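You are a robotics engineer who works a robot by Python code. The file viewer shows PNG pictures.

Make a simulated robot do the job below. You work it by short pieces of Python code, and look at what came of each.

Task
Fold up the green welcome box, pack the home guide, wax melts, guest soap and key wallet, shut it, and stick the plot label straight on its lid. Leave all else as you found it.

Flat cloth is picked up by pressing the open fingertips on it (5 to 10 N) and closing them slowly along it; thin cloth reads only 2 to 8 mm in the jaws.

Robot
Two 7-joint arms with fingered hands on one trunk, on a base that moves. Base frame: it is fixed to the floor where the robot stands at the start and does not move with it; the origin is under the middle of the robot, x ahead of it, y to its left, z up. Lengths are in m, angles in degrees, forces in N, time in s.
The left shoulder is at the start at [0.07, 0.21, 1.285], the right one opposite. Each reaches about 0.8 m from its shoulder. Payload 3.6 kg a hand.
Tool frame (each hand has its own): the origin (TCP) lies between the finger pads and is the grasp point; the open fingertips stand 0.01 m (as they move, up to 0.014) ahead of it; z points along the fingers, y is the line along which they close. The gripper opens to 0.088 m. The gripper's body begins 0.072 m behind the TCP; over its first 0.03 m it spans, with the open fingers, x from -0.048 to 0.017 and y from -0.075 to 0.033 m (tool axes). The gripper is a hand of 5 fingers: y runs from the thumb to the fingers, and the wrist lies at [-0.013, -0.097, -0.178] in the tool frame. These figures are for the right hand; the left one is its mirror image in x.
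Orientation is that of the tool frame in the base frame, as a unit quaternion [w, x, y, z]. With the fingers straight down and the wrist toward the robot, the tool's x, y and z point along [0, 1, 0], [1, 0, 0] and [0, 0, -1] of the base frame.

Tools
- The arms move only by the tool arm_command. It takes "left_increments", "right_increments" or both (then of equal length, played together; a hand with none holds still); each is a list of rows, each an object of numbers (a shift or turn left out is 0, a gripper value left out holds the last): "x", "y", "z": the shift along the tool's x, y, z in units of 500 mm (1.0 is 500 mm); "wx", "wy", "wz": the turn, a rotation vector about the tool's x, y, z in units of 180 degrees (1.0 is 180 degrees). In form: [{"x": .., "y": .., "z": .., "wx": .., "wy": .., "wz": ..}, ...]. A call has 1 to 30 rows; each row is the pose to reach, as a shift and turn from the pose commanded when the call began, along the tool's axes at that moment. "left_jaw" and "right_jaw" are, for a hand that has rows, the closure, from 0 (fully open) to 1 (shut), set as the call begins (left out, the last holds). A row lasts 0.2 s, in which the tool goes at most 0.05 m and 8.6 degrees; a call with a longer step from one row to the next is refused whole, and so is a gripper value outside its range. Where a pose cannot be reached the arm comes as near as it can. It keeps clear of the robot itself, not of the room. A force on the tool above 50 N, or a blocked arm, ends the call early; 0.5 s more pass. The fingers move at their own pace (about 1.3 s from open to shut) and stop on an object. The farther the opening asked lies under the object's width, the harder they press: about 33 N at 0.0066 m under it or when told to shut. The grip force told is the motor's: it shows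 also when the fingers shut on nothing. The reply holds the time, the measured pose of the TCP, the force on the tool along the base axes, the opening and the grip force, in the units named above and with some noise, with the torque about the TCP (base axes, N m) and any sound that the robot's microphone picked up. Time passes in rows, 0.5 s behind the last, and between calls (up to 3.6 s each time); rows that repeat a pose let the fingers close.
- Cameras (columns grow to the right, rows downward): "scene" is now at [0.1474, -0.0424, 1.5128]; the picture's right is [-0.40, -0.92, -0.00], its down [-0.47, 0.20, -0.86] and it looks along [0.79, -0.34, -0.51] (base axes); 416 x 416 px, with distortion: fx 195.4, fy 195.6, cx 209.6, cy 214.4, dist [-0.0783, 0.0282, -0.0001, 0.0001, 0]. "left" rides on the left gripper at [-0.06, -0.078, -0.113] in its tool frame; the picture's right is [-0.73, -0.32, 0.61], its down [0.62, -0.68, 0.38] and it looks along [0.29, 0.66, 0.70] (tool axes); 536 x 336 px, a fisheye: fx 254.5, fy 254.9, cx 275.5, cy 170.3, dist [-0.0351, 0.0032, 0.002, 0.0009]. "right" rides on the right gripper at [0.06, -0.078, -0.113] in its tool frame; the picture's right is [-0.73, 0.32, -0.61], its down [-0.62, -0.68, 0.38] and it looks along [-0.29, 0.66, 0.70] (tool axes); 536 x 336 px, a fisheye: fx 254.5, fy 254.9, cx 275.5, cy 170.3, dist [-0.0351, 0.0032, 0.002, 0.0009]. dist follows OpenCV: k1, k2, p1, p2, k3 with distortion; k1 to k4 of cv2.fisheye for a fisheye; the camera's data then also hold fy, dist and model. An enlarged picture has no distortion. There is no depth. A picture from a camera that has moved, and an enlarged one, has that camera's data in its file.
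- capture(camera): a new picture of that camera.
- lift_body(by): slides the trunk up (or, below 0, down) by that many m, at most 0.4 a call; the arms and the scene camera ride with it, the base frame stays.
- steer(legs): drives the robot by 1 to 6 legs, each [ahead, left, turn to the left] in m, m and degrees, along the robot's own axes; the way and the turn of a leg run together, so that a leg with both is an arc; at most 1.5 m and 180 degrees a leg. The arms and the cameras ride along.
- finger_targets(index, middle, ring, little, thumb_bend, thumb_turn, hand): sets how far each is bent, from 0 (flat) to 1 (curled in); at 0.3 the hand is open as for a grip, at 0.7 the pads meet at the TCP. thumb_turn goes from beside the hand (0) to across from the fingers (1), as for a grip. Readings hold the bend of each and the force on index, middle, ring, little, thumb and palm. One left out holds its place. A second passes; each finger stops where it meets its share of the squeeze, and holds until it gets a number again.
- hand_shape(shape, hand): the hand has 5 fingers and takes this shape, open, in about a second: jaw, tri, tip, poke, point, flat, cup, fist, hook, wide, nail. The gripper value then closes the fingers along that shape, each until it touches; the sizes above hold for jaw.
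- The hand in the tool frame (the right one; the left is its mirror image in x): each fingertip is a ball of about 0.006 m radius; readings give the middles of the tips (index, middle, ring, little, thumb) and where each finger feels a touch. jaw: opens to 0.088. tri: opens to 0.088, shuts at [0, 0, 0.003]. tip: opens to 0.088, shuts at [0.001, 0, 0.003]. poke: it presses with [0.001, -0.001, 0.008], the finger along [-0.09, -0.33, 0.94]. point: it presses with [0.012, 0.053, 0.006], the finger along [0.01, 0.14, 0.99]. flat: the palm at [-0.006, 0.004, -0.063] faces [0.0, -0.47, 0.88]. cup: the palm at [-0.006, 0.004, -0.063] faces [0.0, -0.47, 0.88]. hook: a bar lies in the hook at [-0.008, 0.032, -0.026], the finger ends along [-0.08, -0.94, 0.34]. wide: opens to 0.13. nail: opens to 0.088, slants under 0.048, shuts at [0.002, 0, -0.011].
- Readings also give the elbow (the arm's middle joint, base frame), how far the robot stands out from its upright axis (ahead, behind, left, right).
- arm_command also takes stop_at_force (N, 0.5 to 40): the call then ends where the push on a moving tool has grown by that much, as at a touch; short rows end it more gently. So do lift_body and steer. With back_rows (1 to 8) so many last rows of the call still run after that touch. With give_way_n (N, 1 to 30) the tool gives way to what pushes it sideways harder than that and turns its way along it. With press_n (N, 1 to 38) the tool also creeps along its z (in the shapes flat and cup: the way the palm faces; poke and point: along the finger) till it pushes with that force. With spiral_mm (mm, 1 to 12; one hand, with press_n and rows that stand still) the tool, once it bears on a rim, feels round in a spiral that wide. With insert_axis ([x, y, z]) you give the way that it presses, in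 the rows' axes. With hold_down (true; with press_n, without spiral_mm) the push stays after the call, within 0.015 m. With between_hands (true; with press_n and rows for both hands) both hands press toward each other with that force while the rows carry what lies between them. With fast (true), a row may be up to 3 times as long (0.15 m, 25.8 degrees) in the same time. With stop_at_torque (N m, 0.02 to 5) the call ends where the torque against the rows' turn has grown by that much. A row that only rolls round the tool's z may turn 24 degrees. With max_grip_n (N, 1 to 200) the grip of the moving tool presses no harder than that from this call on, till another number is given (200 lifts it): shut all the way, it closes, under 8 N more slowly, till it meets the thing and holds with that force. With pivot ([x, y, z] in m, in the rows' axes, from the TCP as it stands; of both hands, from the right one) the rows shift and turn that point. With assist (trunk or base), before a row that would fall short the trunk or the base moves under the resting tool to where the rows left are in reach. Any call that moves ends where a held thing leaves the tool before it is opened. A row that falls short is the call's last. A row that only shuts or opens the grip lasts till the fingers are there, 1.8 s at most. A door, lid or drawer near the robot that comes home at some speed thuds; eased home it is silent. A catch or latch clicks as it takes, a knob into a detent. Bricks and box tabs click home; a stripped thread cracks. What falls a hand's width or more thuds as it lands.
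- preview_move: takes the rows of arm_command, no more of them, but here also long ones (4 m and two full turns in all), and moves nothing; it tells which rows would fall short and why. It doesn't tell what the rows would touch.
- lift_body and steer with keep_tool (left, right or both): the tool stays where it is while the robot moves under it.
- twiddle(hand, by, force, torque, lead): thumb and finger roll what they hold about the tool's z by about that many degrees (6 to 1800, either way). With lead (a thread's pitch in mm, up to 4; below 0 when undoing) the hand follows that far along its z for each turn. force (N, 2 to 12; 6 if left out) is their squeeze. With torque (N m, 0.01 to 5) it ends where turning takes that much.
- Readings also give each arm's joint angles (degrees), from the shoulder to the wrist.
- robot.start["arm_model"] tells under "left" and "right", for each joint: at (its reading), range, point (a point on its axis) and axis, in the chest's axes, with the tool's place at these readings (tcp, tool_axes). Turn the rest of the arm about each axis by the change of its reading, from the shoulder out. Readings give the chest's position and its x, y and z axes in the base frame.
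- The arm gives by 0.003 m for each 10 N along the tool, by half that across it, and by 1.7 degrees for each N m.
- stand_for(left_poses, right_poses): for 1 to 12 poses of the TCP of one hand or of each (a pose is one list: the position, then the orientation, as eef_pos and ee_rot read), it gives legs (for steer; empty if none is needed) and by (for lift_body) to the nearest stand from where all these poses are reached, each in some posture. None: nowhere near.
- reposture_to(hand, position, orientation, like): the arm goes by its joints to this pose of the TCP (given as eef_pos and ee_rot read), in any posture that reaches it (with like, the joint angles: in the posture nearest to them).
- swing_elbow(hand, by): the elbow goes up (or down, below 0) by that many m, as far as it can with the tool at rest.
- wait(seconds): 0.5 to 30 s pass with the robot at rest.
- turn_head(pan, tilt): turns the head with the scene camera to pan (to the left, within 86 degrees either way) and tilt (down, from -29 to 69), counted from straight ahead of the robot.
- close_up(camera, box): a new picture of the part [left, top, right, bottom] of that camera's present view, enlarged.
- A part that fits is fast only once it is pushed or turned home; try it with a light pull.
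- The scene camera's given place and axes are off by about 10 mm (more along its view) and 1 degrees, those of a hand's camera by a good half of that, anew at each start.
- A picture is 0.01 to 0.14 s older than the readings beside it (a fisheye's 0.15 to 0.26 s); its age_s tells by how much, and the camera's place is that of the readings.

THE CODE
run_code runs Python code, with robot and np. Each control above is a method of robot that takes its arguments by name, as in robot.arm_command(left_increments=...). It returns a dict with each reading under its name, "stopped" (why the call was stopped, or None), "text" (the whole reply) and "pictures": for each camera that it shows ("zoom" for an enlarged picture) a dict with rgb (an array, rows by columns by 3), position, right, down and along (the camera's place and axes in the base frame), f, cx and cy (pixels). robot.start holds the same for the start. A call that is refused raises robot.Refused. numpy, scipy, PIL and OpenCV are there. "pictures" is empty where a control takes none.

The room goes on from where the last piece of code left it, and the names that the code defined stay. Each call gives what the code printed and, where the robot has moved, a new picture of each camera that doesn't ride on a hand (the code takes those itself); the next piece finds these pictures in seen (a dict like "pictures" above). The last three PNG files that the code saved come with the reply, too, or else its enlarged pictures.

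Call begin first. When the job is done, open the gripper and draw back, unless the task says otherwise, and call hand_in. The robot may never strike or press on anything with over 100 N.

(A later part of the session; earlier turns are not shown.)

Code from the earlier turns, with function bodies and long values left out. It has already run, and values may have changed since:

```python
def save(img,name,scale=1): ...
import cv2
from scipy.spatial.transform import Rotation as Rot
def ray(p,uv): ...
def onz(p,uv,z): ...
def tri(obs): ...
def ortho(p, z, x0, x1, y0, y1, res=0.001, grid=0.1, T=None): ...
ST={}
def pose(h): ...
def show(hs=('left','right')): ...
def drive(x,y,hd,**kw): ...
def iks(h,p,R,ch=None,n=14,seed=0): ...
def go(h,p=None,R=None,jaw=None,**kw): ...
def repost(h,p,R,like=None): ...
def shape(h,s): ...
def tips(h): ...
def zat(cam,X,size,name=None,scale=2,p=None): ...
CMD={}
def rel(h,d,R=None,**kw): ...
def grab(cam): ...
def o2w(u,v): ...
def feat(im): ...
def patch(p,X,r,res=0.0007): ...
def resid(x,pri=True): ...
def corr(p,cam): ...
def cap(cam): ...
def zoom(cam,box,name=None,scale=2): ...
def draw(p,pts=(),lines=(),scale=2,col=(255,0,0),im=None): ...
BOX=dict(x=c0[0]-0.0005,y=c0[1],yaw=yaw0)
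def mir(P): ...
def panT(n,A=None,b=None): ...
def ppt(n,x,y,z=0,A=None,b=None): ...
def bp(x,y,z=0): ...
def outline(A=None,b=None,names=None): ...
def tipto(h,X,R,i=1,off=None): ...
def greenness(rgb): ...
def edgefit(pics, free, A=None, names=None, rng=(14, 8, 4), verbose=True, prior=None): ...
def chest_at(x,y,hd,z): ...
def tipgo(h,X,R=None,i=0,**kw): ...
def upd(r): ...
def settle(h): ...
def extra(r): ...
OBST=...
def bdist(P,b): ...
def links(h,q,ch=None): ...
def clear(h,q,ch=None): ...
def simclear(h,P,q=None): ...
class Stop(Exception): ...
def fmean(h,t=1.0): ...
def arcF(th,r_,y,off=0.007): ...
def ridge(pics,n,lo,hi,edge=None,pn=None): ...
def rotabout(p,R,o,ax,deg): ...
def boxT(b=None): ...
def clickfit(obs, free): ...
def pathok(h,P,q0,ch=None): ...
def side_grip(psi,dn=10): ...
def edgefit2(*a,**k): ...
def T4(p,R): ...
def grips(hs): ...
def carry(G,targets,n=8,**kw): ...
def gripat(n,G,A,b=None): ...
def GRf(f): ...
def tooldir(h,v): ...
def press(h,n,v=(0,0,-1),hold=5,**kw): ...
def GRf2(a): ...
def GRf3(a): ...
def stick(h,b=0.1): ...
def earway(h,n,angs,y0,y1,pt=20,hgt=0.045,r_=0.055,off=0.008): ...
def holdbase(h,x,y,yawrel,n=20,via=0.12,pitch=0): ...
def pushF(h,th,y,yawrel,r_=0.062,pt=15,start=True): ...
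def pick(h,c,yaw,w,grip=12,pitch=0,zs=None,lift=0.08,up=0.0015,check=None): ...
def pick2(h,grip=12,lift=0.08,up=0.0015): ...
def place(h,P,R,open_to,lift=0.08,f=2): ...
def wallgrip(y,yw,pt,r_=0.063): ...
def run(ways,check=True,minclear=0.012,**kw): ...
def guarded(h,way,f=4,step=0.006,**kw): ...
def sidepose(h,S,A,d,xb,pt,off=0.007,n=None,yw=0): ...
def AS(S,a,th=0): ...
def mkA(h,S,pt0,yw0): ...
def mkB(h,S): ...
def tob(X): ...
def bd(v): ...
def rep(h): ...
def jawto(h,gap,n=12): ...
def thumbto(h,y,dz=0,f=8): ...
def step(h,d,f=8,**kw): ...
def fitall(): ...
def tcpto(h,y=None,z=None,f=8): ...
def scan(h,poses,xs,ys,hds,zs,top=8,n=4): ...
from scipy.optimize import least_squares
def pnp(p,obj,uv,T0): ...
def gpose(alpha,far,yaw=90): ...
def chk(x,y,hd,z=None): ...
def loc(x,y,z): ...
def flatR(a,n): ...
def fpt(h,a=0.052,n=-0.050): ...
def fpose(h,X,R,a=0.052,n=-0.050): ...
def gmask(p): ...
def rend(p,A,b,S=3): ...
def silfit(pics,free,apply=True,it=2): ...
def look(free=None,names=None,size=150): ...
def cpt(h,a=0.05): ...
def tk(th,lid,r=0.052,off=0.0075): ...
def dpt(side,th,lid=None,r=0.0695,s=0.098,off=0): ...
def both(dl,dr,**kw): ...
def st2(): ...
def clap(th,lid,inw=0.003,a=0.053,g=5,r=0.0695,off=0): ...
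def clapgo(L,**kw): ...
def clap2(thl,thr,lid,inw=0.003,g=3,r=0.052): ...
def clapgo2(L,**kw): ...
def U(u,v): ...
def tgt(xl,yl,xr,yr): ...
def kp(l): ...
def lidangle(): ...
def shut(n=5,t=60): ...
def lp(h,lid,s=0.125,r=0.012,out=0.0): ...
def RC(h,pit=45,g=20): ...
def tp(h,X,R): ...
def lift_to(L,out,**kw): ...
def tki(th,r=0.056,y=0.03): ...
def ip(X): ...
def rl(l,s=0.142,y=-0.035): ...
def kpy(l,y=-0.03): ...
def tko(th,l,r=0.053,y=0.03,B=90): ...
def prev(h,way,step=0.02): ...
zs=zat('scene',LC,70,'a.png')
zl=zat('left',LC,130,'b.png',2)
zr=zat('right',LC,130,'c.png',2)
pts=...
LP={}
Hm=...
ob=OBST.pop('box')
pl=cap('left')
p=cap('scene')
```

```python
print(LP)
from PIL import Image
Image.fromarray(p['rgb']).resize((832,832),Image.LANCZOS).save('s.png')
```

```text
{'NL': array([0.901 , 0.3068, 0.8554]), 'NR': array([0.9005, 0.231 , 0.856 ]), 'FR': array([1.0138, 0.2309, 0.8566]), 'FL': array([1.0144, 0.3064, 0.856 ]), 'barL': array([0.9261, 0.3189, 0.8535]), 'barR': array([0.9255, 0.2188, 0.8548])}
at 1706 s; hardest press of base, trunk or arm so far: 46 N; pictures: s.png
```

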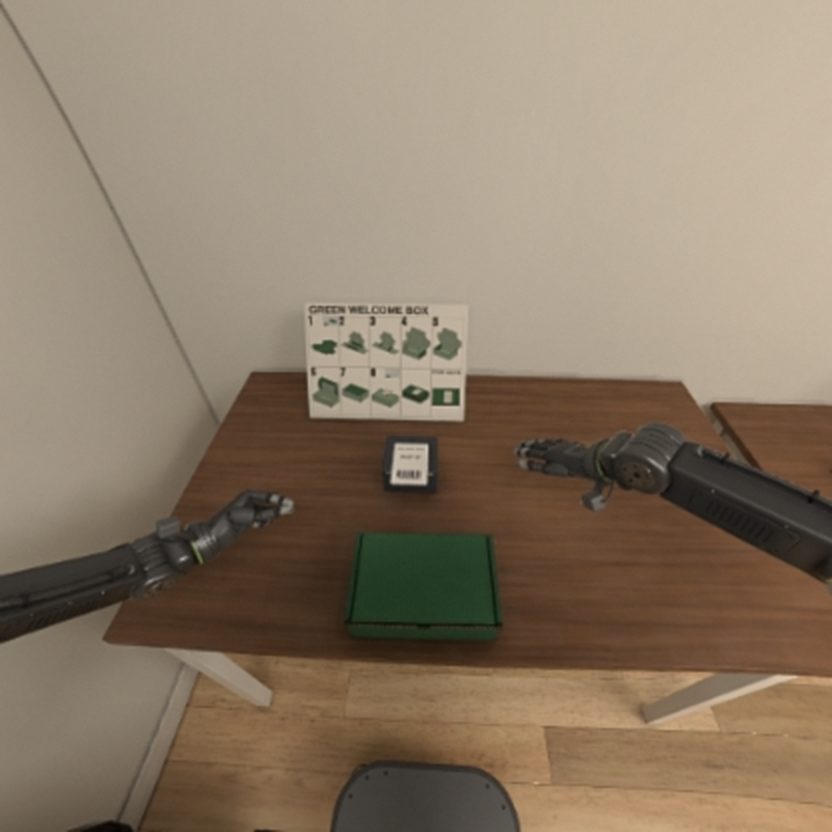

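```python
z1=zoom('scene',[198,180,238,214],'a.png',2)
z2=zoom('scene',[180,210,232,256],'b.png',2)
z3=zoom('scene',[165,250,260,330],'c.png',2)
```

```text
at 1706 s; hardest press of base, trunk or arm so far: 46 N; pictures: a.png, b.png, c.png
```

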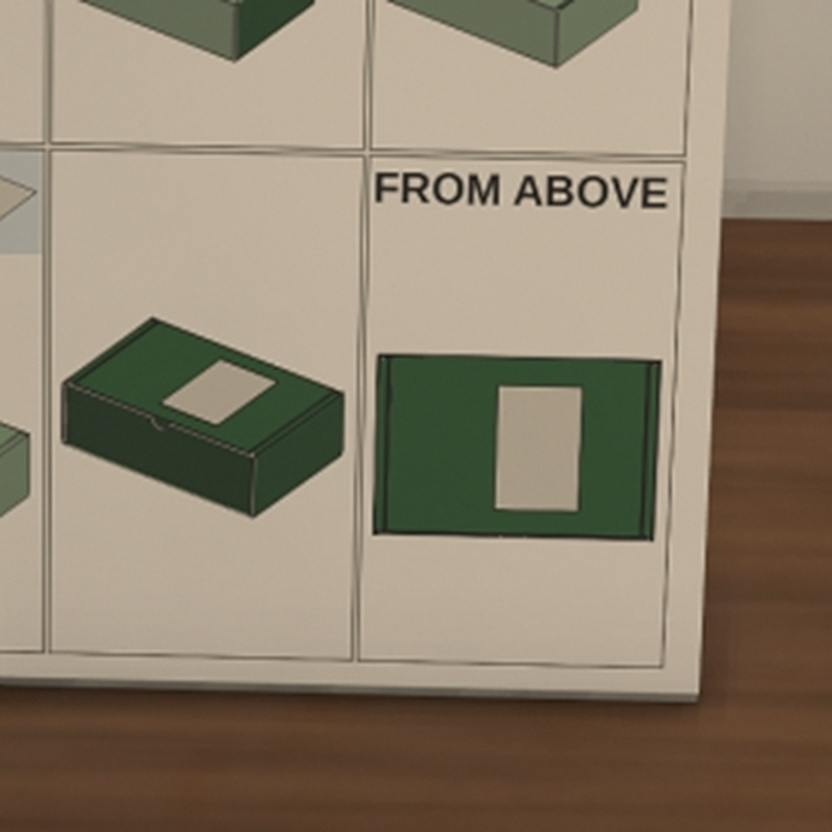

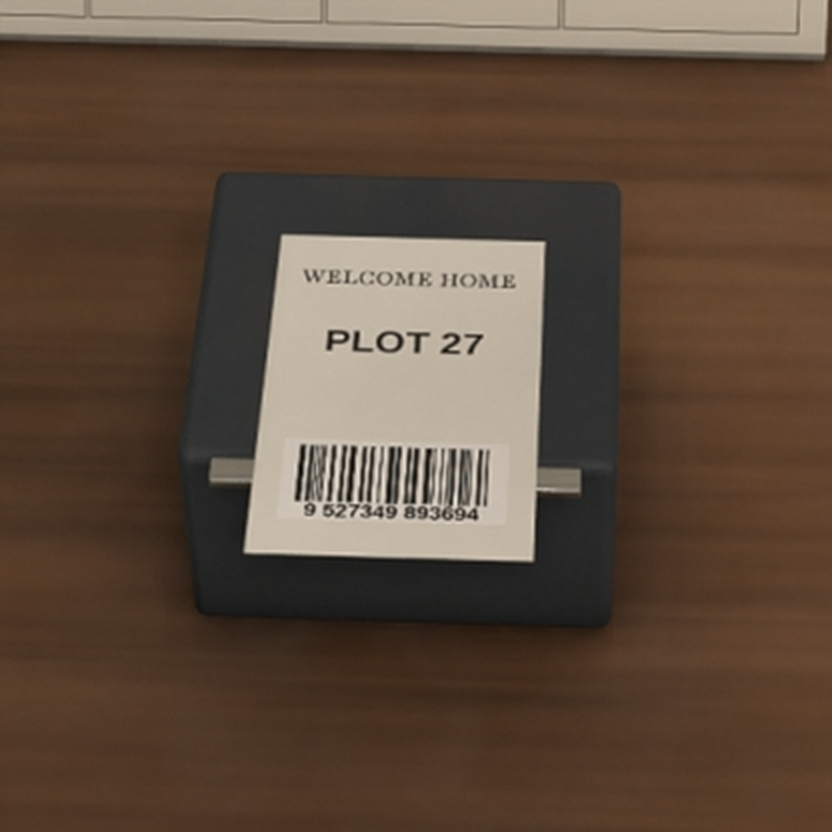

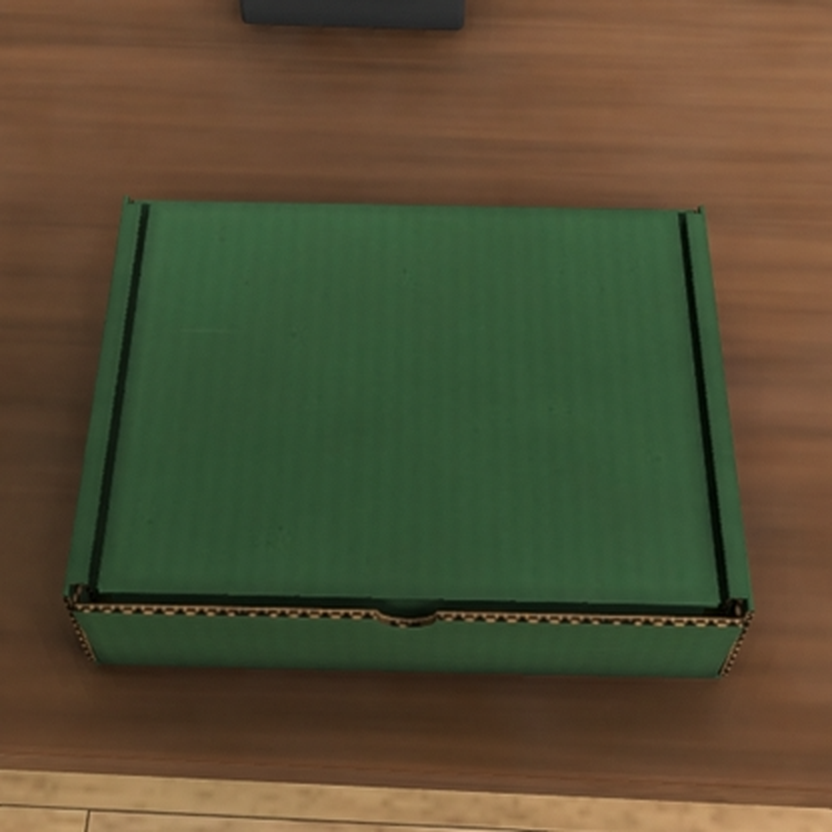

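```python
print({k:v for k,v in ST.items() if 'stands' in k or 'out' in k})
print(chk(0.41,-0.1,10,1.38), chk(0.33,0.05,0,1.38))
r=upd(robot.lift_body(by=0.076)); CMD.clear(); show()
drive(0.36,-0.1,10); CMD.clear(); show()
Rg=side_grip(0,10)
for m in iks('left',np.array([0.909,0.268,0.856]),Rg)[:4]: print(m)
for m in iks('left',np.array([0.909,0.345,0.93]),Rg)[:4]: print(m)
```

```text
{'stands out': [0.642, 0.267, 0.548, 0.514], "left joints allow a turn about the tool's z of": [60.0, -30.0], 'right hand out of reach, approached as far as the arm can': 'row 1', "right joints allow a turn about the tool's z of": [60.0, -90.0], 'left hand out of reach, approached as far as the arm can': 'row 1'}
[('left', (0.16100733805313983, 'palm', 'box')), ('right', (0.3163694886232682, 'palm', 'table'))] [('left', (0.15794735252299313, 'palm', 'box')), ('right', (0.3163694886232682, 'palm', 'table'))]
left p [0.7492 0.4515 1.0617] z [ 0.13 -0.99 -0.08] y [ 0.98  0.14 -0.15] F [ 0.2  0.1 -0.8] gap 0.0 q [42.9, 69.0, -88.4, 91.2, 42.7, 34.7, 113.3] ff [0.0, 0.1, 0.0, 0.0, 0.0, 0.0]
right p [0.8083 0.0229 1.0543] z [ 0.04  0.03 -1.  ] y [0.82 0.56 0.05] F [-0.   0.8  0.6] gap 0.0001 q [56.5, 53.9, -73.2, 99.8, 60.8, -43.3, 13.3] ff [0.1, 0.0, 0.0, 0.0, 0.0, 0.0]
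t 1707.7 rob [ 0.262   0.2164 -0.8   ] chest z 1.3807 stopped None
drive [ 0.362  -0.0944 10.7   ] None
left p [0.7927 0.2341 1.0633] z [ 0.32 -0.94 -0.08] y [ 0.93  0.33 -0.15] F [-0.2 -0.3  0.2] gap 0.0 q [42.9, 69.1, -88.4, 91.3, 42.7, 34.7, 113.3] ff [0.0, 0.1, 0.1, 0.0, 0.1, 0.0]
right p [ 0.9358 -0.1769  1.0556] z [ 0.03  0.04 -1.  ] y [0.7  0.72 0.05] F [-0.3  0.2  0.6] gap 0.0001 q [56.6, 53.9, -73.2, 100.0, 60.8, -43.4, 13.4] ff [0.1, 0.1, 0.0, 0.0, 0.0, 0.0]
t 1710.8 rob [ 0.362  -0.0944 10.7   ] chest z 1.3795 stopped None
(56.24097658129764, array([  40.,   34.,  -82.,   58.,    9.,  -17., -113.]), array([0.54, 0.31, 1.17]))
(38.888978862087754, array([  33.,   33.,  -67.,   58.,   17.,  -18., -133.]), array([0.52, 0.3 , 1.16]))
(37.33695708748229, array([  32.,   33.,  -66.,   58.,   18.,  -19., -135.]), array([0.52, 0.3 , 1.15]))
(24.3772007004182, array([  58.,   31., -123.,   58.,  -17.,  -18.,  -54.]), array([0.59, 0.3 , 1.22]))
(50.4771101671671, array([  53.,   49.,  -94.,   69.,   28.,  -15., -122.]), array([0.53, 0.37, 1.24]))
(31.147882410657076, array([  43.,   48.,  -78.,   69.,   37.,  -18., -141.]), array([0.51, 0.36, 1.22]))
(30.94317313297239, array([  43.,   48.,  -78.,   69.,   38.,  -18., -141.]), array([0.51, 0.36, 1.22]))
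(26.181772913621273, array([  21.,   36.,  -32.,   69., -138.,   33.,    1.]), array([0.47, 0.31, 1.15]))
at 1711 s; hardest press of base, trunk or arm so far: 46 N; pictures: scene
```

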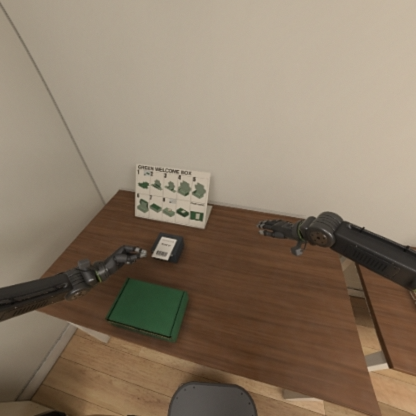

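```python
P0=np.array([0.86,0.34,1.05])
sol=iks('left',P0,Rg,n=20)
for m in sol[:4]: print(m)
repost('left',P0,Rg,like=sol[0][1]); CMD.clear()
upd(robot.turn_head(pan=28,tilt=45))
go('left',P0,Rg,jaw=0.6,hold=4); settle('left')
print(np.array(ST['left_fingertips']))
p=cap('scene'); save(p['rgb'],'s.png',2)
pl=cap('left'); save(pl['rgb'],'l.png',2)
```

```text
(41.98394581799309, array([  63.,   69.,  -95.,  102.,   34.,  -30., -124.]), array([0.46, 0.42, 1.31]))
(41.955123937983814, array([  53.,   69.,  -82.,  102.,   36.,  -32., -130.]), array([0.45, 0.42, 1.3 ]))
(27.352287977528874, array([  30.,   65.,  -52.,  102.,   40.,  -38., -145.]), array([0.43, 0.41, 1.26]))
(27.14245703422145, array([  29.,   64.,  -51.,  102.,   40.,  -38., -145.]), array([0.43, 0.41, 1.25]))
[]
left p [0.8611 0.3393 1.05  ] z [ 0.99 -0.   -0.17] y [-0.17 -0.   -0.99] F [ 0.2  0.1 -0.1] gap 0.0 q [61.9, 68.8, -93.6, 102.4, 32.5, -29.7, -123.1] ff [0.0, 0.1, 0.0, 0.0, 0.0, 0.0]
t 1714.8 rob [ 0.3621 -0.0943 10.6   ] chest z 1.3818 stopped None
left at [0.8596 0.3406 1.0499] err [-0.4  0.6 -0.1] ang 0.3 F [ 0.  -0.5  0.7] gap 0.0358 q [62, 69, -94, 102, 33, -30, -124] ff [0.1, 0.0, 0.0, 0.0, 0.0, 0.0] 
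[[-0.007   0.0233  0.003 ]
 [ 0.007   0.0242  0.0038]
 [ 0.0208 -0.0058 -0.0454]
 [ 0.031  -0.0067 -0.0514]
 [ 0.0003 -0.024   0.0027]]
at 1718 s; hardest press of base, trunk or arm so far: 46 N; pictures: scene, s.png, l.png
```

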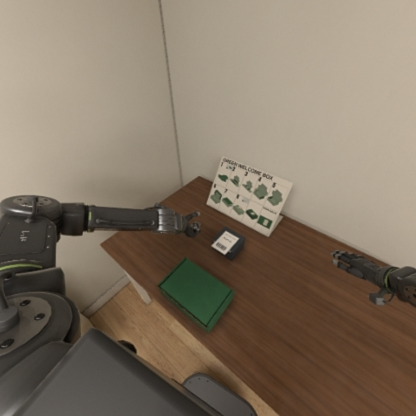

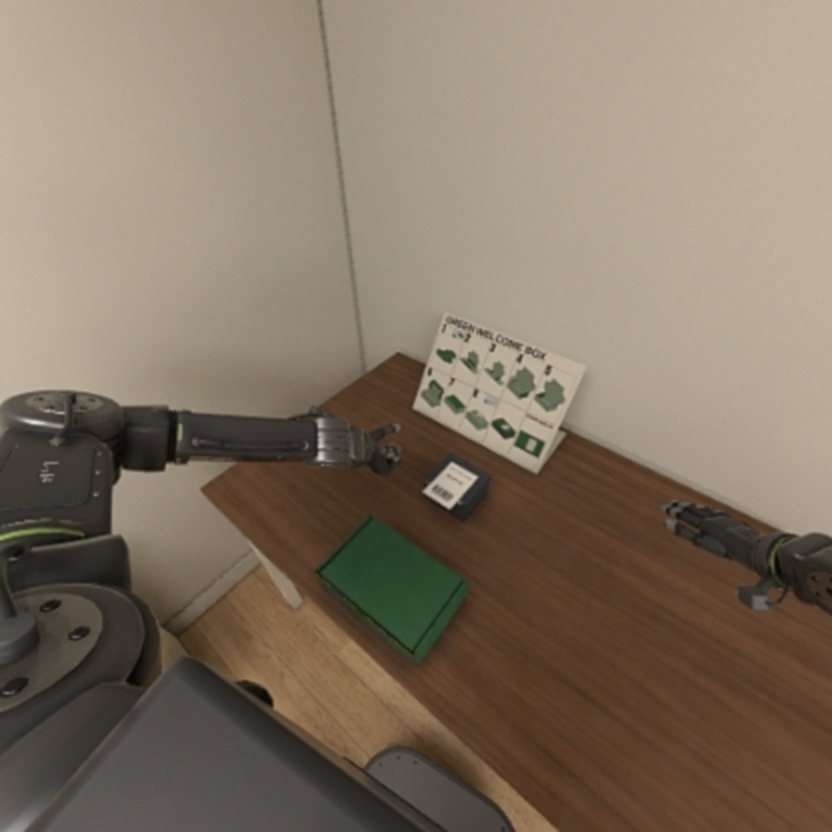

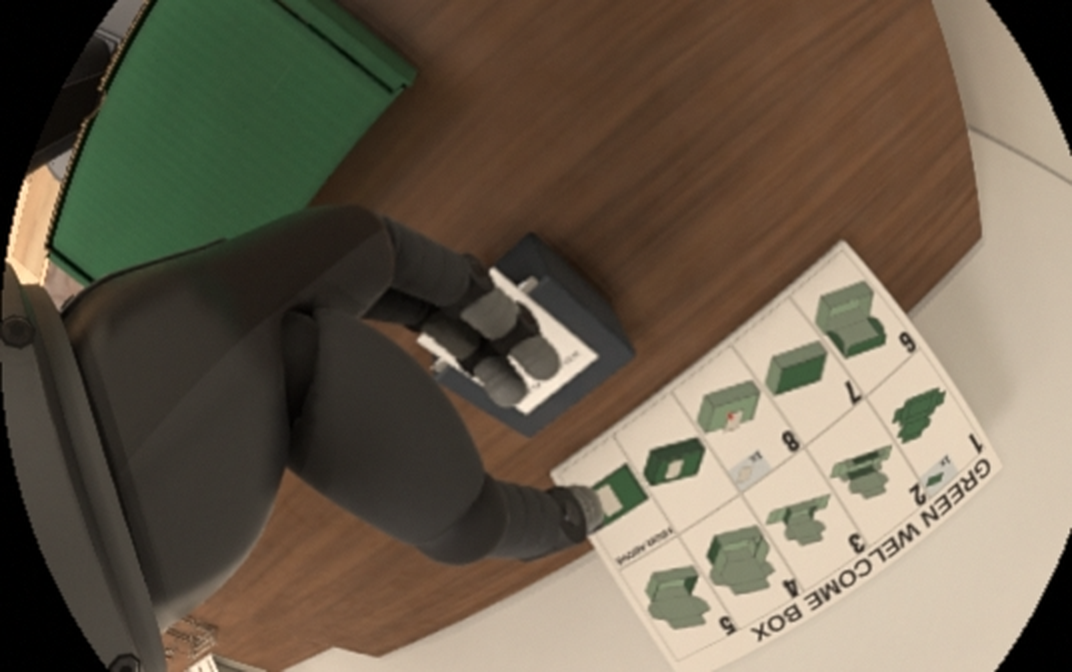

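```python
zl=zat('scene',[0.96,0.27,0.856],52)
Lq=[LP[k] for k in ('NL','NR','FR','FL','NL')]
im=draw(zl,lines=[Lq,[LP['barL'],LP['barR']]]); save(im,'a.png')
o=ortho(zl,0.856,0.87,1.06,0.18,0.36,res=0.00025,grid=0.02); save(o,'b.png')
zb=zat('scene',[0.705,0.232,0.84],90)
o=ortho(zb,0.859,0.59,0.82,0.08,0.39,res=0.0003,grid=0.02); save(o,'c.png')
```

```text
at 1718 s; hardest press of base, trunk or arm so far: 46 N; pictures: a.png, b.png, c.png
```

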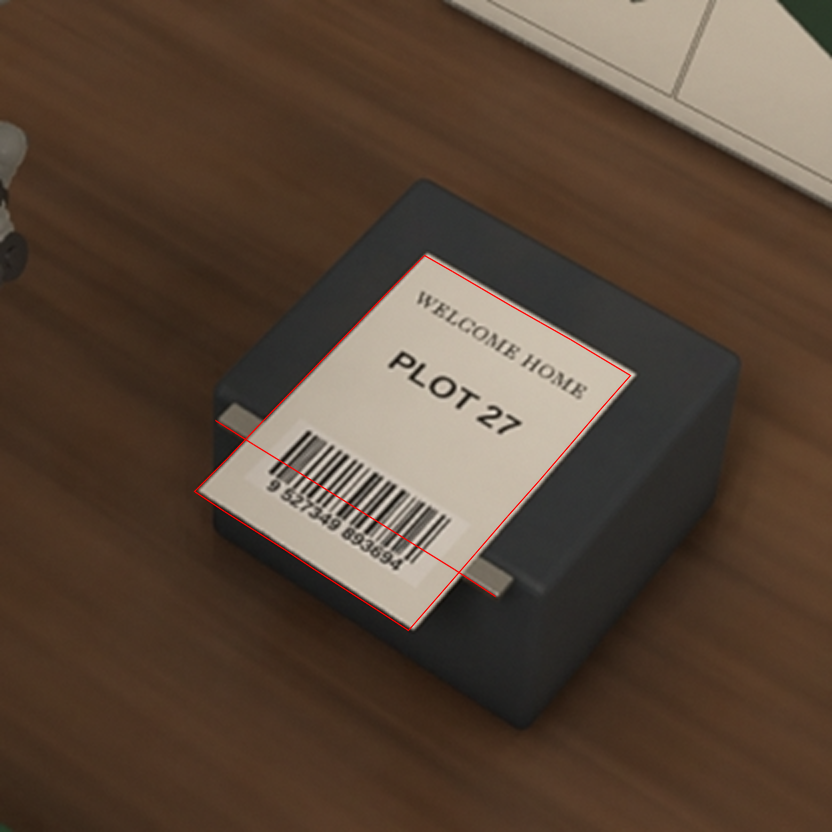

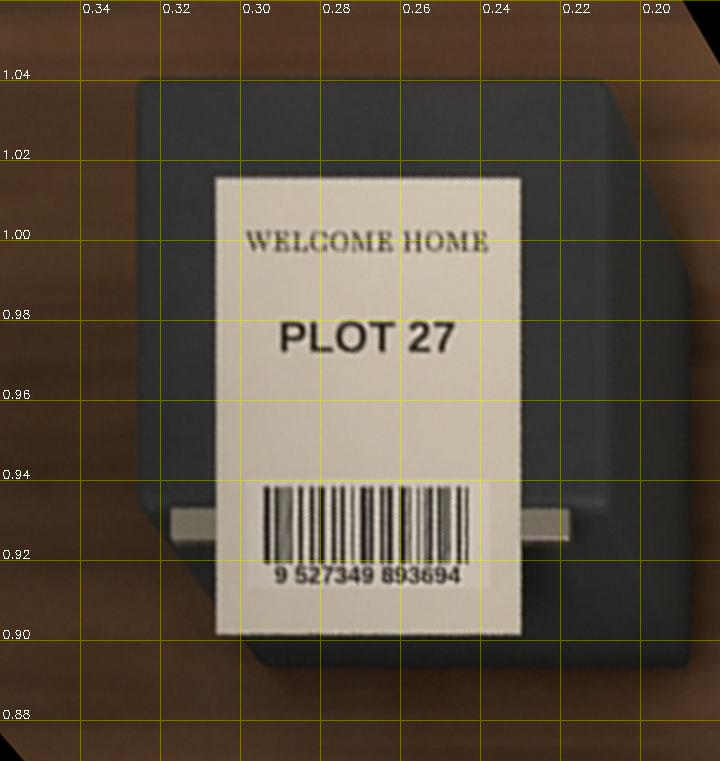

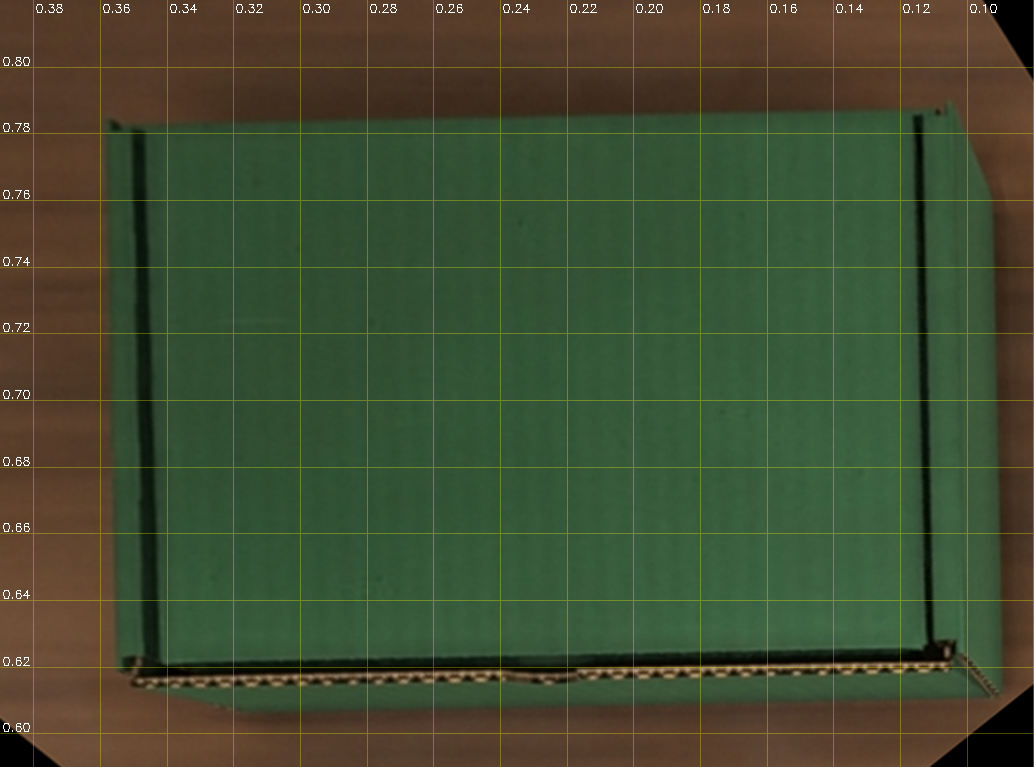

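```python
BOX.update(x=0.703,y=0.2305,yaw=1.3) if isinstance(BOX,dict) else print(BOX)
Rg=side_grip(0,13)
go('left',[0.906,0.35,0.93],Rg)
guarded('left',[([0.906,0.35,0.885],Rg)],f=2.5,step=0.006,minclear=0.0)
p=zat('scene',[0.85,0.33,0.87],90,'a.png')
pl=cap('left'); save(draw(pl,lines=[Lq,[LP['barL'],LP['barR']]]),'l.png')
print(tips('left'))
```

```text
left at [0.9026 0.3501 0.9279] err [-3.4  0.1 -2.1] ang 0.3 F [ 0.3 -0.2  0.1] gap 0.0358 q [56, 50, -99, 70, 36, -15, -126] ff [0.0, 0.0, 0.0, 0.0, 0.0, 0.0] 
left at [0.9041 0.3521 0.8849] err [-1.9  2.1 -0.1] ang 0.3 F [-0.1  0.  -0.3] gap 0.0358 q [52, 43, -99, 58, 35, -9, -126] ff [0.0, 0.0, 0.1, 0.0, 0.0, 0.0] 
[[0.9017 0.3591 0.8616]
 [0.9022 0.3451 0.8604]
 [0.8612 0.3313 0.9008]
 [0.8546 0.3221 0.9029]
 [0.9122 0.3517 0.9076]]
at 1722 s; hardest press of base, trunk or arm so far: 46 N; pictures: scene, a.png, l.png
```

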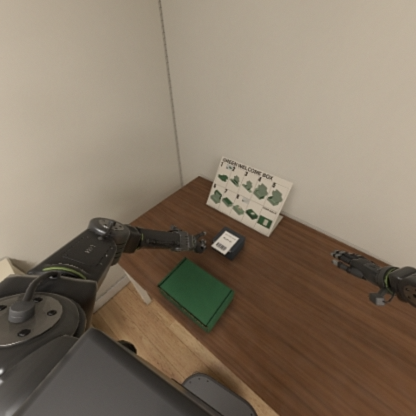

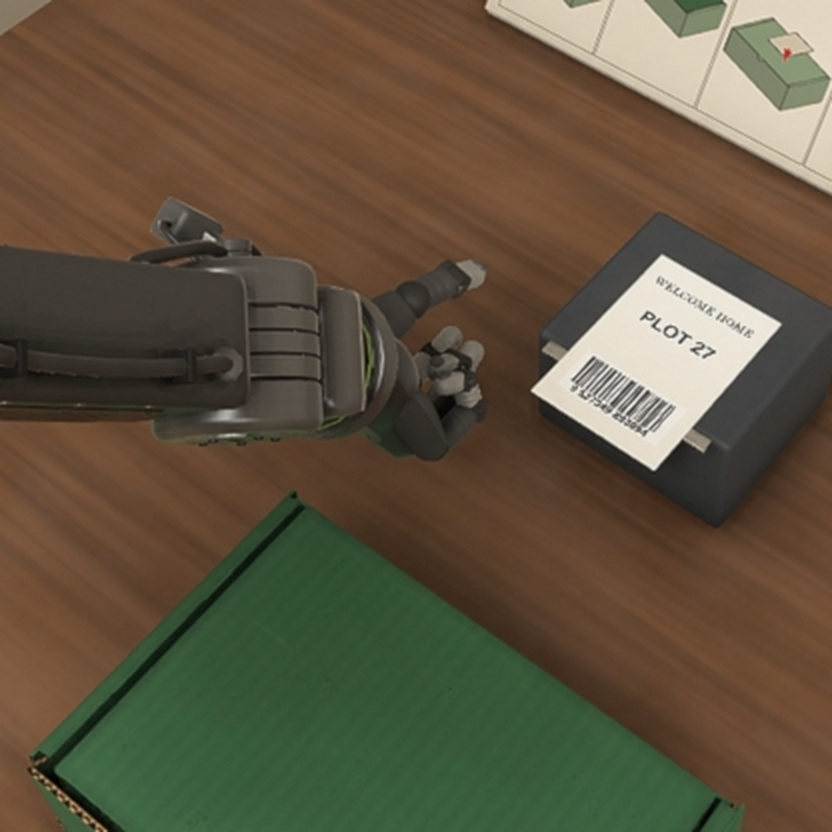

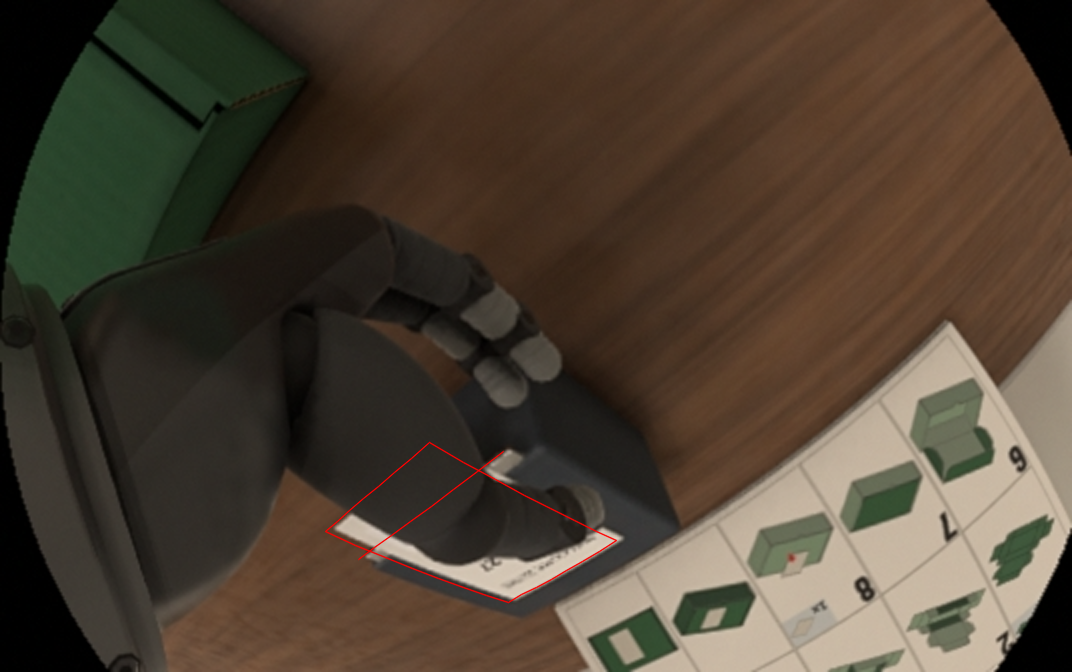

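```python
guarded('left',[([0.909,0.35,0.857],Rg)],f=2.0,step=0.005,minclear=-0.01)
guarded('left',[([0.909,0.268,0.857],Rg)],f=1.5,step=0.005,minclear=-0.01)
upd(robot.wait(seconds=0.5))
p=zat('scene',[0.90,0.27,0.86],64,'a.png')
pl=cap('left'); save(draw(pl,lines=[Lq,[LP['barL'],LP['barR']]]),'l.png')
zl2=zat('left',[0.915,0.268,0.856],150); save(draw(zl2,pts=tips('left'),lines=[Lq,[LP['barL'],LP['barR']]]),'l2.png')
print(tips('left'))
```

```text
left at [0.91   0.3494 0.8587] err [ 1.  -0.6  1.7] ang 0.4 F [-0.6 -0.2 -0.3] gap 0.0358 q [51, 36, -103, 47, 38, -3, -125] ff [0.0, 0.0, 0.1, 0.1, 0.0, 0.0] 
left at [0.9082 0.2667 0.854 ] err [-0.8 -1.3 -3. ] ang 0.2 F [-0.8 -0.  -0.1] gap 0.0358 q [41, 35, -84, 59, 19, -19, -120] ff [0.0, 0.0, 0.1, 0.0, 0.1, 0.0] 
[[0.9059 0.2738 0.8305]
 [0.9064 0.2597 0.8295]
 [0.8653 0.2461 0.8699]
 [0.8587 0.237  0.8719]
 [0.9163 0.2665 0.8767]]
at 1728 s; hardest press of base, trunk or arm so far: 46 N; pictures: scene, a.png, l.png, l2.png
```

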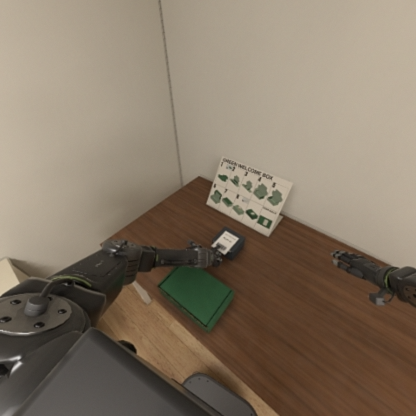

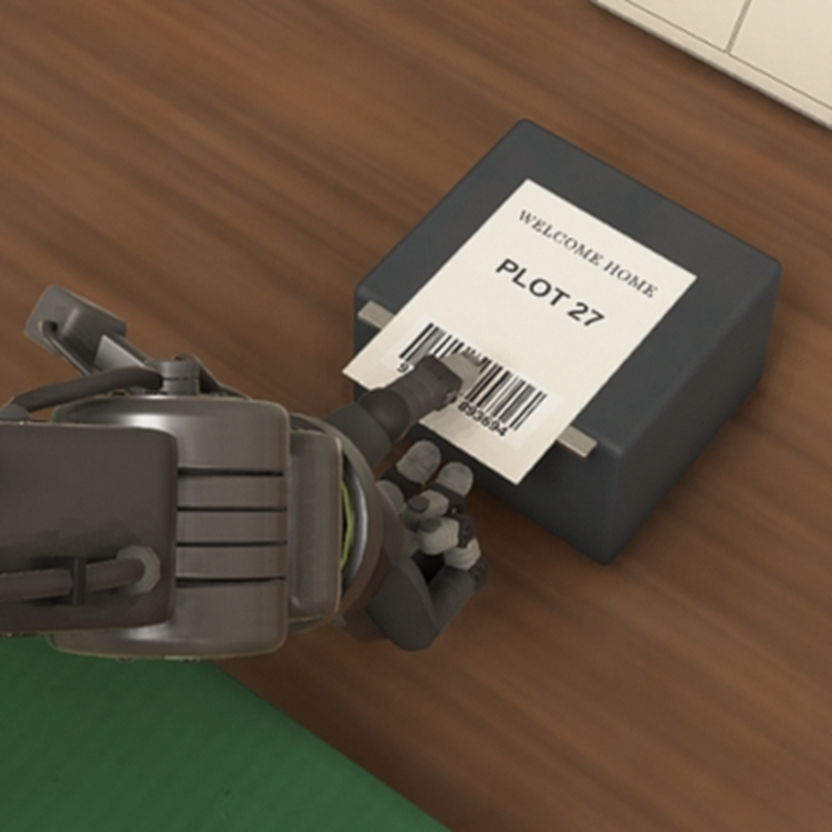

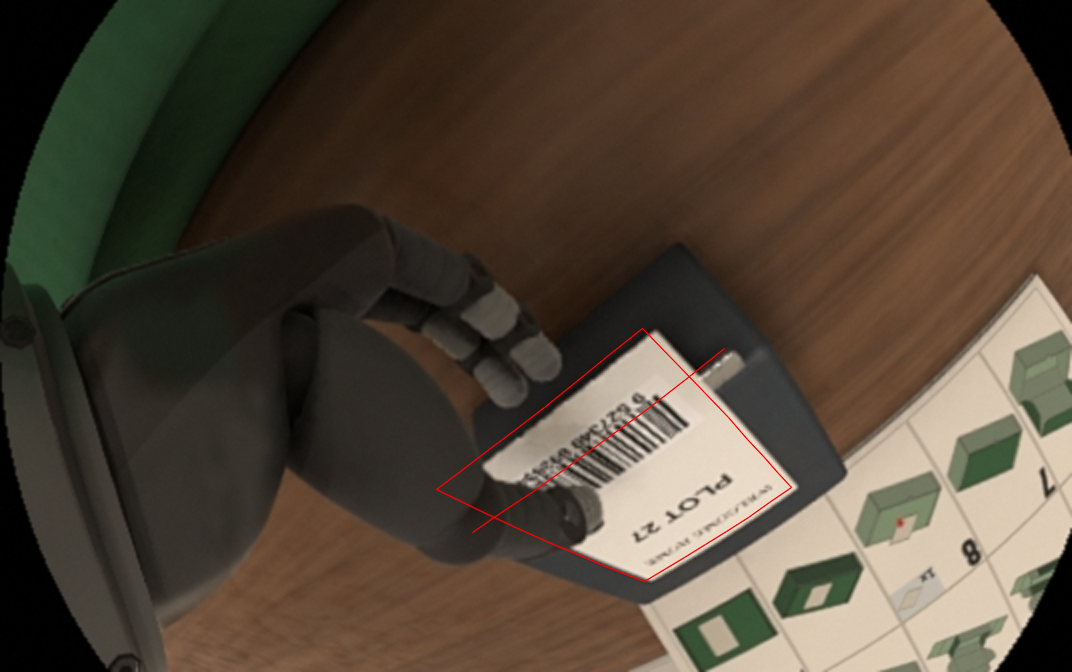

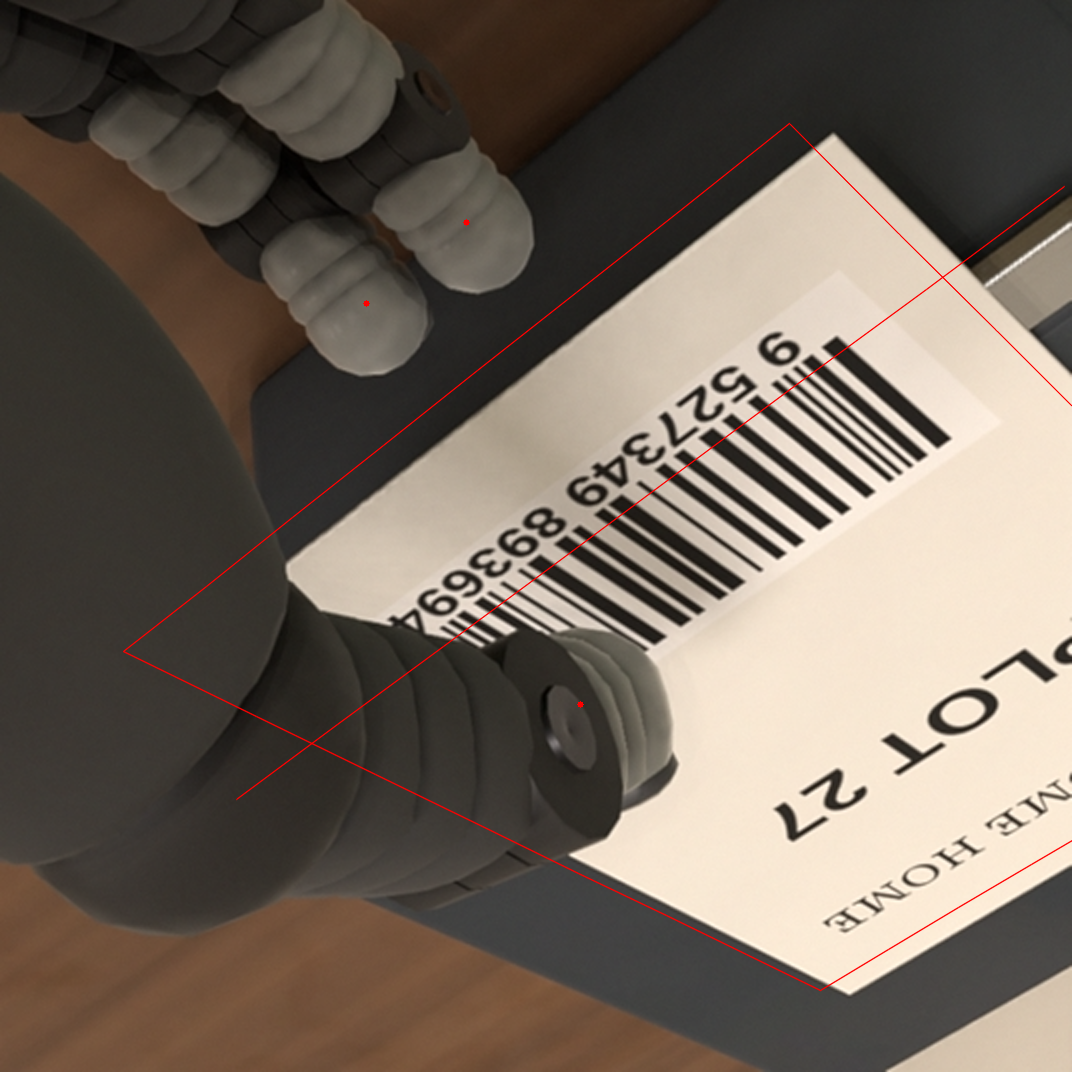

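```python
sc=zl2['rgb'].shape; print(sc)
print('NL',tri([(p,U(343,373)),(zl2,U(833,133))]))
print('FR',tri([(p,U(696,276)),(zl2,U(850,993))]))
print('FL',tri([(p,U(529,179)),(pl,U(797,487))]))
print('on z .856 left cam',onz(zl2,U(833,133),0.856),onz(zl2,U(850,993),0.856),onz(pl,U(797,487),0.856),onz(zl2,U(287,563),0.856))
print('scene',[onz(p,U(*a),0.856) for a in [(343,373),(517,484),(696,276),(529,179)]])
LO=np.array([[-0.057,0.038,0],[-0.057,-0.038,0],[0.057,-0.038,0],[0.057,0.038,0]]) # NL NR FR FL
def fitlab(obs,T0):
    def mk(v):
        T=np.eye(4); T[:3,:3]=Rot.from_rotvec(v[3:]).as_matrix()@T0[:3,:3]; T[:3,3]=T0[:3,3]+v[:3]; return T
    def f(v):
        T=mk(v); o=[]
        for pic,X,uv in obs:
            Xw=T[:3,:3]@X+T[:3,3]; d=ray(pic,uv); w=Xw-pic['position']; o+=list(w-d*(w@d))
        return np.array(o)
    s=least_squares(f,np.zeros(6),x_scale=[1e-3]*3+[1e-2]*3); return mk(s.x),np.abs(s.fun).max()
T0=np.eye(4); T0[:3,3]=[0.958,0.268,0.856]
T,e=fitlab([(zl2,LO[0],U(833,133)),(zl2,LO[2],U(850,993)),(pl,LO[3],U(797,487))],T0); print(T.round(4),e)
print(pose('left'))
```

```text
(536, 536, 3)
NL (array([0.9051, 0.3078, 0.8522]), [0.0016, 0.0016])
FR (array([1.0175, 0.2318, 0.8556]), [0.0016, 0.0016])
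FL (array([1.0175, 0.3072, 0.8553]), [0.0014, 0.0014])
on z .856 left cam [0.9039 0.3088 0.856 ] [1.0194 0.2322 0.856 ] [1.0183 0.3083 0.856 ] [0.9042 0.2483 0.856 ]
scene [array([0.9013, 0.3051, 0.856 ]), array([0.9018, 0.2297, 0.856 ]), array([1.0157, 0.2304, 0.856 ]), array([1.0159, 0.3055, 0.856 ])]
[[ 0.9999  0.0027 -0.0125  0.9626]
 [-0.0026  1.      0.0086  0.2703]
 [ 0.0125 -0.0086  0.9999  0.8549]
 [ 0.      0.      0.      1.    ]] 2.701910882529912e-10
(array([0.9082, 0.2668, 0.8539]), array([[-0.0023, -0.2262,  0.9741],
       [-1.    , -0.0018, -0.0028],
       [ 0.0024, -0.9741, -0.2262]]))
at 1728 s; hardest press of base, trunk or arm so far: 46 N; pictures: none, as the robot has not moved
```

```python
CMD.clear()
guarded('left',[([0.9135,0.270,0.856],Rg)],f=1.5,step=0.003,minclear=-0.01)
go('left',[0.9135,0.270,0.856],Rg,jaw=0.85,hold=3,step=0.003,minclear=-0.01,max_grip_n=10); settle('left')
print(tips('left'))
go('left',[0.9135,0.270,0.856],Rg,jaw=1.0,hold=5,step=0.003,minclear=-0.01,max_grip_n=10); settle('left')
print(np.array(ST['left_fingertips'])); show(('left',)); print(ST['text'][:1500])
p=zat('scene',[0.92,0.27,0.86],64,'a.png')
pl=cap('left'); save(pl['rgb'],'l.png',2)
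zl2=zat('left',[0.915,0.268,0.856],150); save(draw(zl2,pts=tips('left')),'l2.png')
```

```text
left at [0.9135 0.2705 0.8569] err [0.  0.5 0.9] ang 0.2 F [0.3 0.7 0. ] gap 0.0358 q [42, 34, -85, 58, 21, -18, -121] ff [0.1, 0.0, 0.0, 0.0, 0.0, 0.1] 
left at [0.9134 0.2698 0.8554] err [-0.1 -0.2 -0.6] ang 0.4 F [ 0.3 -0.5  0.7] gap 0.0161 q [42, 34, -84, 58, 19, -18, -121] ff [0.1, 0.0, 0.0, 0.1, 0.0, 0.0] 
[[0.9144 0.2772 0.842 ]
 [0.9151 0.2635 0.8432]
 [0.8702 0.2491 0.872 ]
 [0.8647 0.2393 0.8743]
 [0.9178 0.2698 0.8674]]
left at [0.9135 0.2699 0.8555] err [-0.  -0.1 -0.5] ang 0.4 F [ 0.4  0.1 -0.2] gap 0.0003 q [42, 34, -84, 58, 19, -18, -121] ff [4.6, 3.9, 0.0, 0.0, 8.6, 0.0] 
[[-0.0084  0.0032  0.0037]
 [ 0.007   0.0023  0.0034]
 [ 0.0206 -0.0036 -0.055 ]
 [ 0.031  -0.0046 -0.0596]
 [-0.0004 -0.0047  0.0024]]
left p [0.9134 0.27   0.8555] z [ 0.98 -0.   -0.22] y [-0.22  0.   -0.98] F [-0.3  0.1  0.6] gap 0.0003 q [41.7, 34.3, -83.9, 57.8, 18.9, -18.0, -120.7] ff [4.5, 4.5, 0.1, 0.1, 8.9, 0.0]
t 1735.8 rob [ 0.362  -0.0944 10.6   ] chest z 1.3812 stopped None
clock: 1735.8
left_eef_pos: [0.8658, -0.397, 0.8555]
left_ee_rot: [0.259, -0.322, 0.711, -0.569]
left_ft_force: [-0.2, 0.3, 0.6]
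left_mean force: [0.4, -0.13, 0.49]
left_wrist_torque: [-0.05, -0.01, 0.0]
left_finger_gap: 0.0003
left_grip_force: 10.4
left_shape: tri
left_bend: [0.71, 0.71, 1.0, 1.0, 0.7, 1.0]
left_finger forces: [4.5, 4.5, 0.1, 0.1, 8.9, 0.0]
left_fingertips: [[-0.0084, 0.0032, 0.0037], [0.007, 0.0023, 0.0034], [0.0206, -0.0036, -0.055], [0.031, -0.0046, -0.0596], [-0.0004, -0.0047, 0.0024]]
left_touch: [[-0.0079, -0.0006, 0.002], [0.007, 0.0007, 0.0026], -, -, [-0.0002, -0.001, 0.0026]]
left_joint angles: [41.7, 34.3, -83.9, 57.8, 18.9, -18.0, -120.7]
left_elbow: [0.6107, -0.1236, 1.1795]
right_eef_pos: [0.5886, -0.7485, 1.0557]
right_ee_rot: [0.016, 0.678, 0.735, 0.02]
right_ft_force: [0.6, 0.4, -0.5]
right_mean force: [-0.65, -0.04, -0.03]
right_wrist_torque: [0.01, 0.03, -0.01]
right_finger_gap: 0.0001
right_grip_force: 0.1
right_shape: flat
right_bend: [0.0, 0.0, 0.0, 0.01, 0.71, 0.0]
right_finger forces: [0.0, 0.0, 0.0, 0.0, 0.0, 0.0]
right_fingertips: [[0.01, 0.0811, -0.0198], [-0.0088, 0.0889, -0.0162], [-0.0265, 0.0818, -0.0197], [-0.0466, 0.0633, -0.0304], [0.0341, 0.0464, -0.0395]]
right_joint angles: [56.5, 54.0, -73.2, 100.0, 60.7, -43.3, 13.5]
right_elbow: [0.1961, -0.8108, 1.2749]
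trunk travel left (down, up): [-0.916, 0.024]
robot x, y, heading: [0.2108, -0.3091, -30.5]
stands out: [0.642, 0.267, 0.424, 0.515]
chest position: [0.2129, -0.3087,
at 1736 s; hardest press of base, trunk or arm so far: 46 N; pictures: scene, a.png, l.png, l2.png
```

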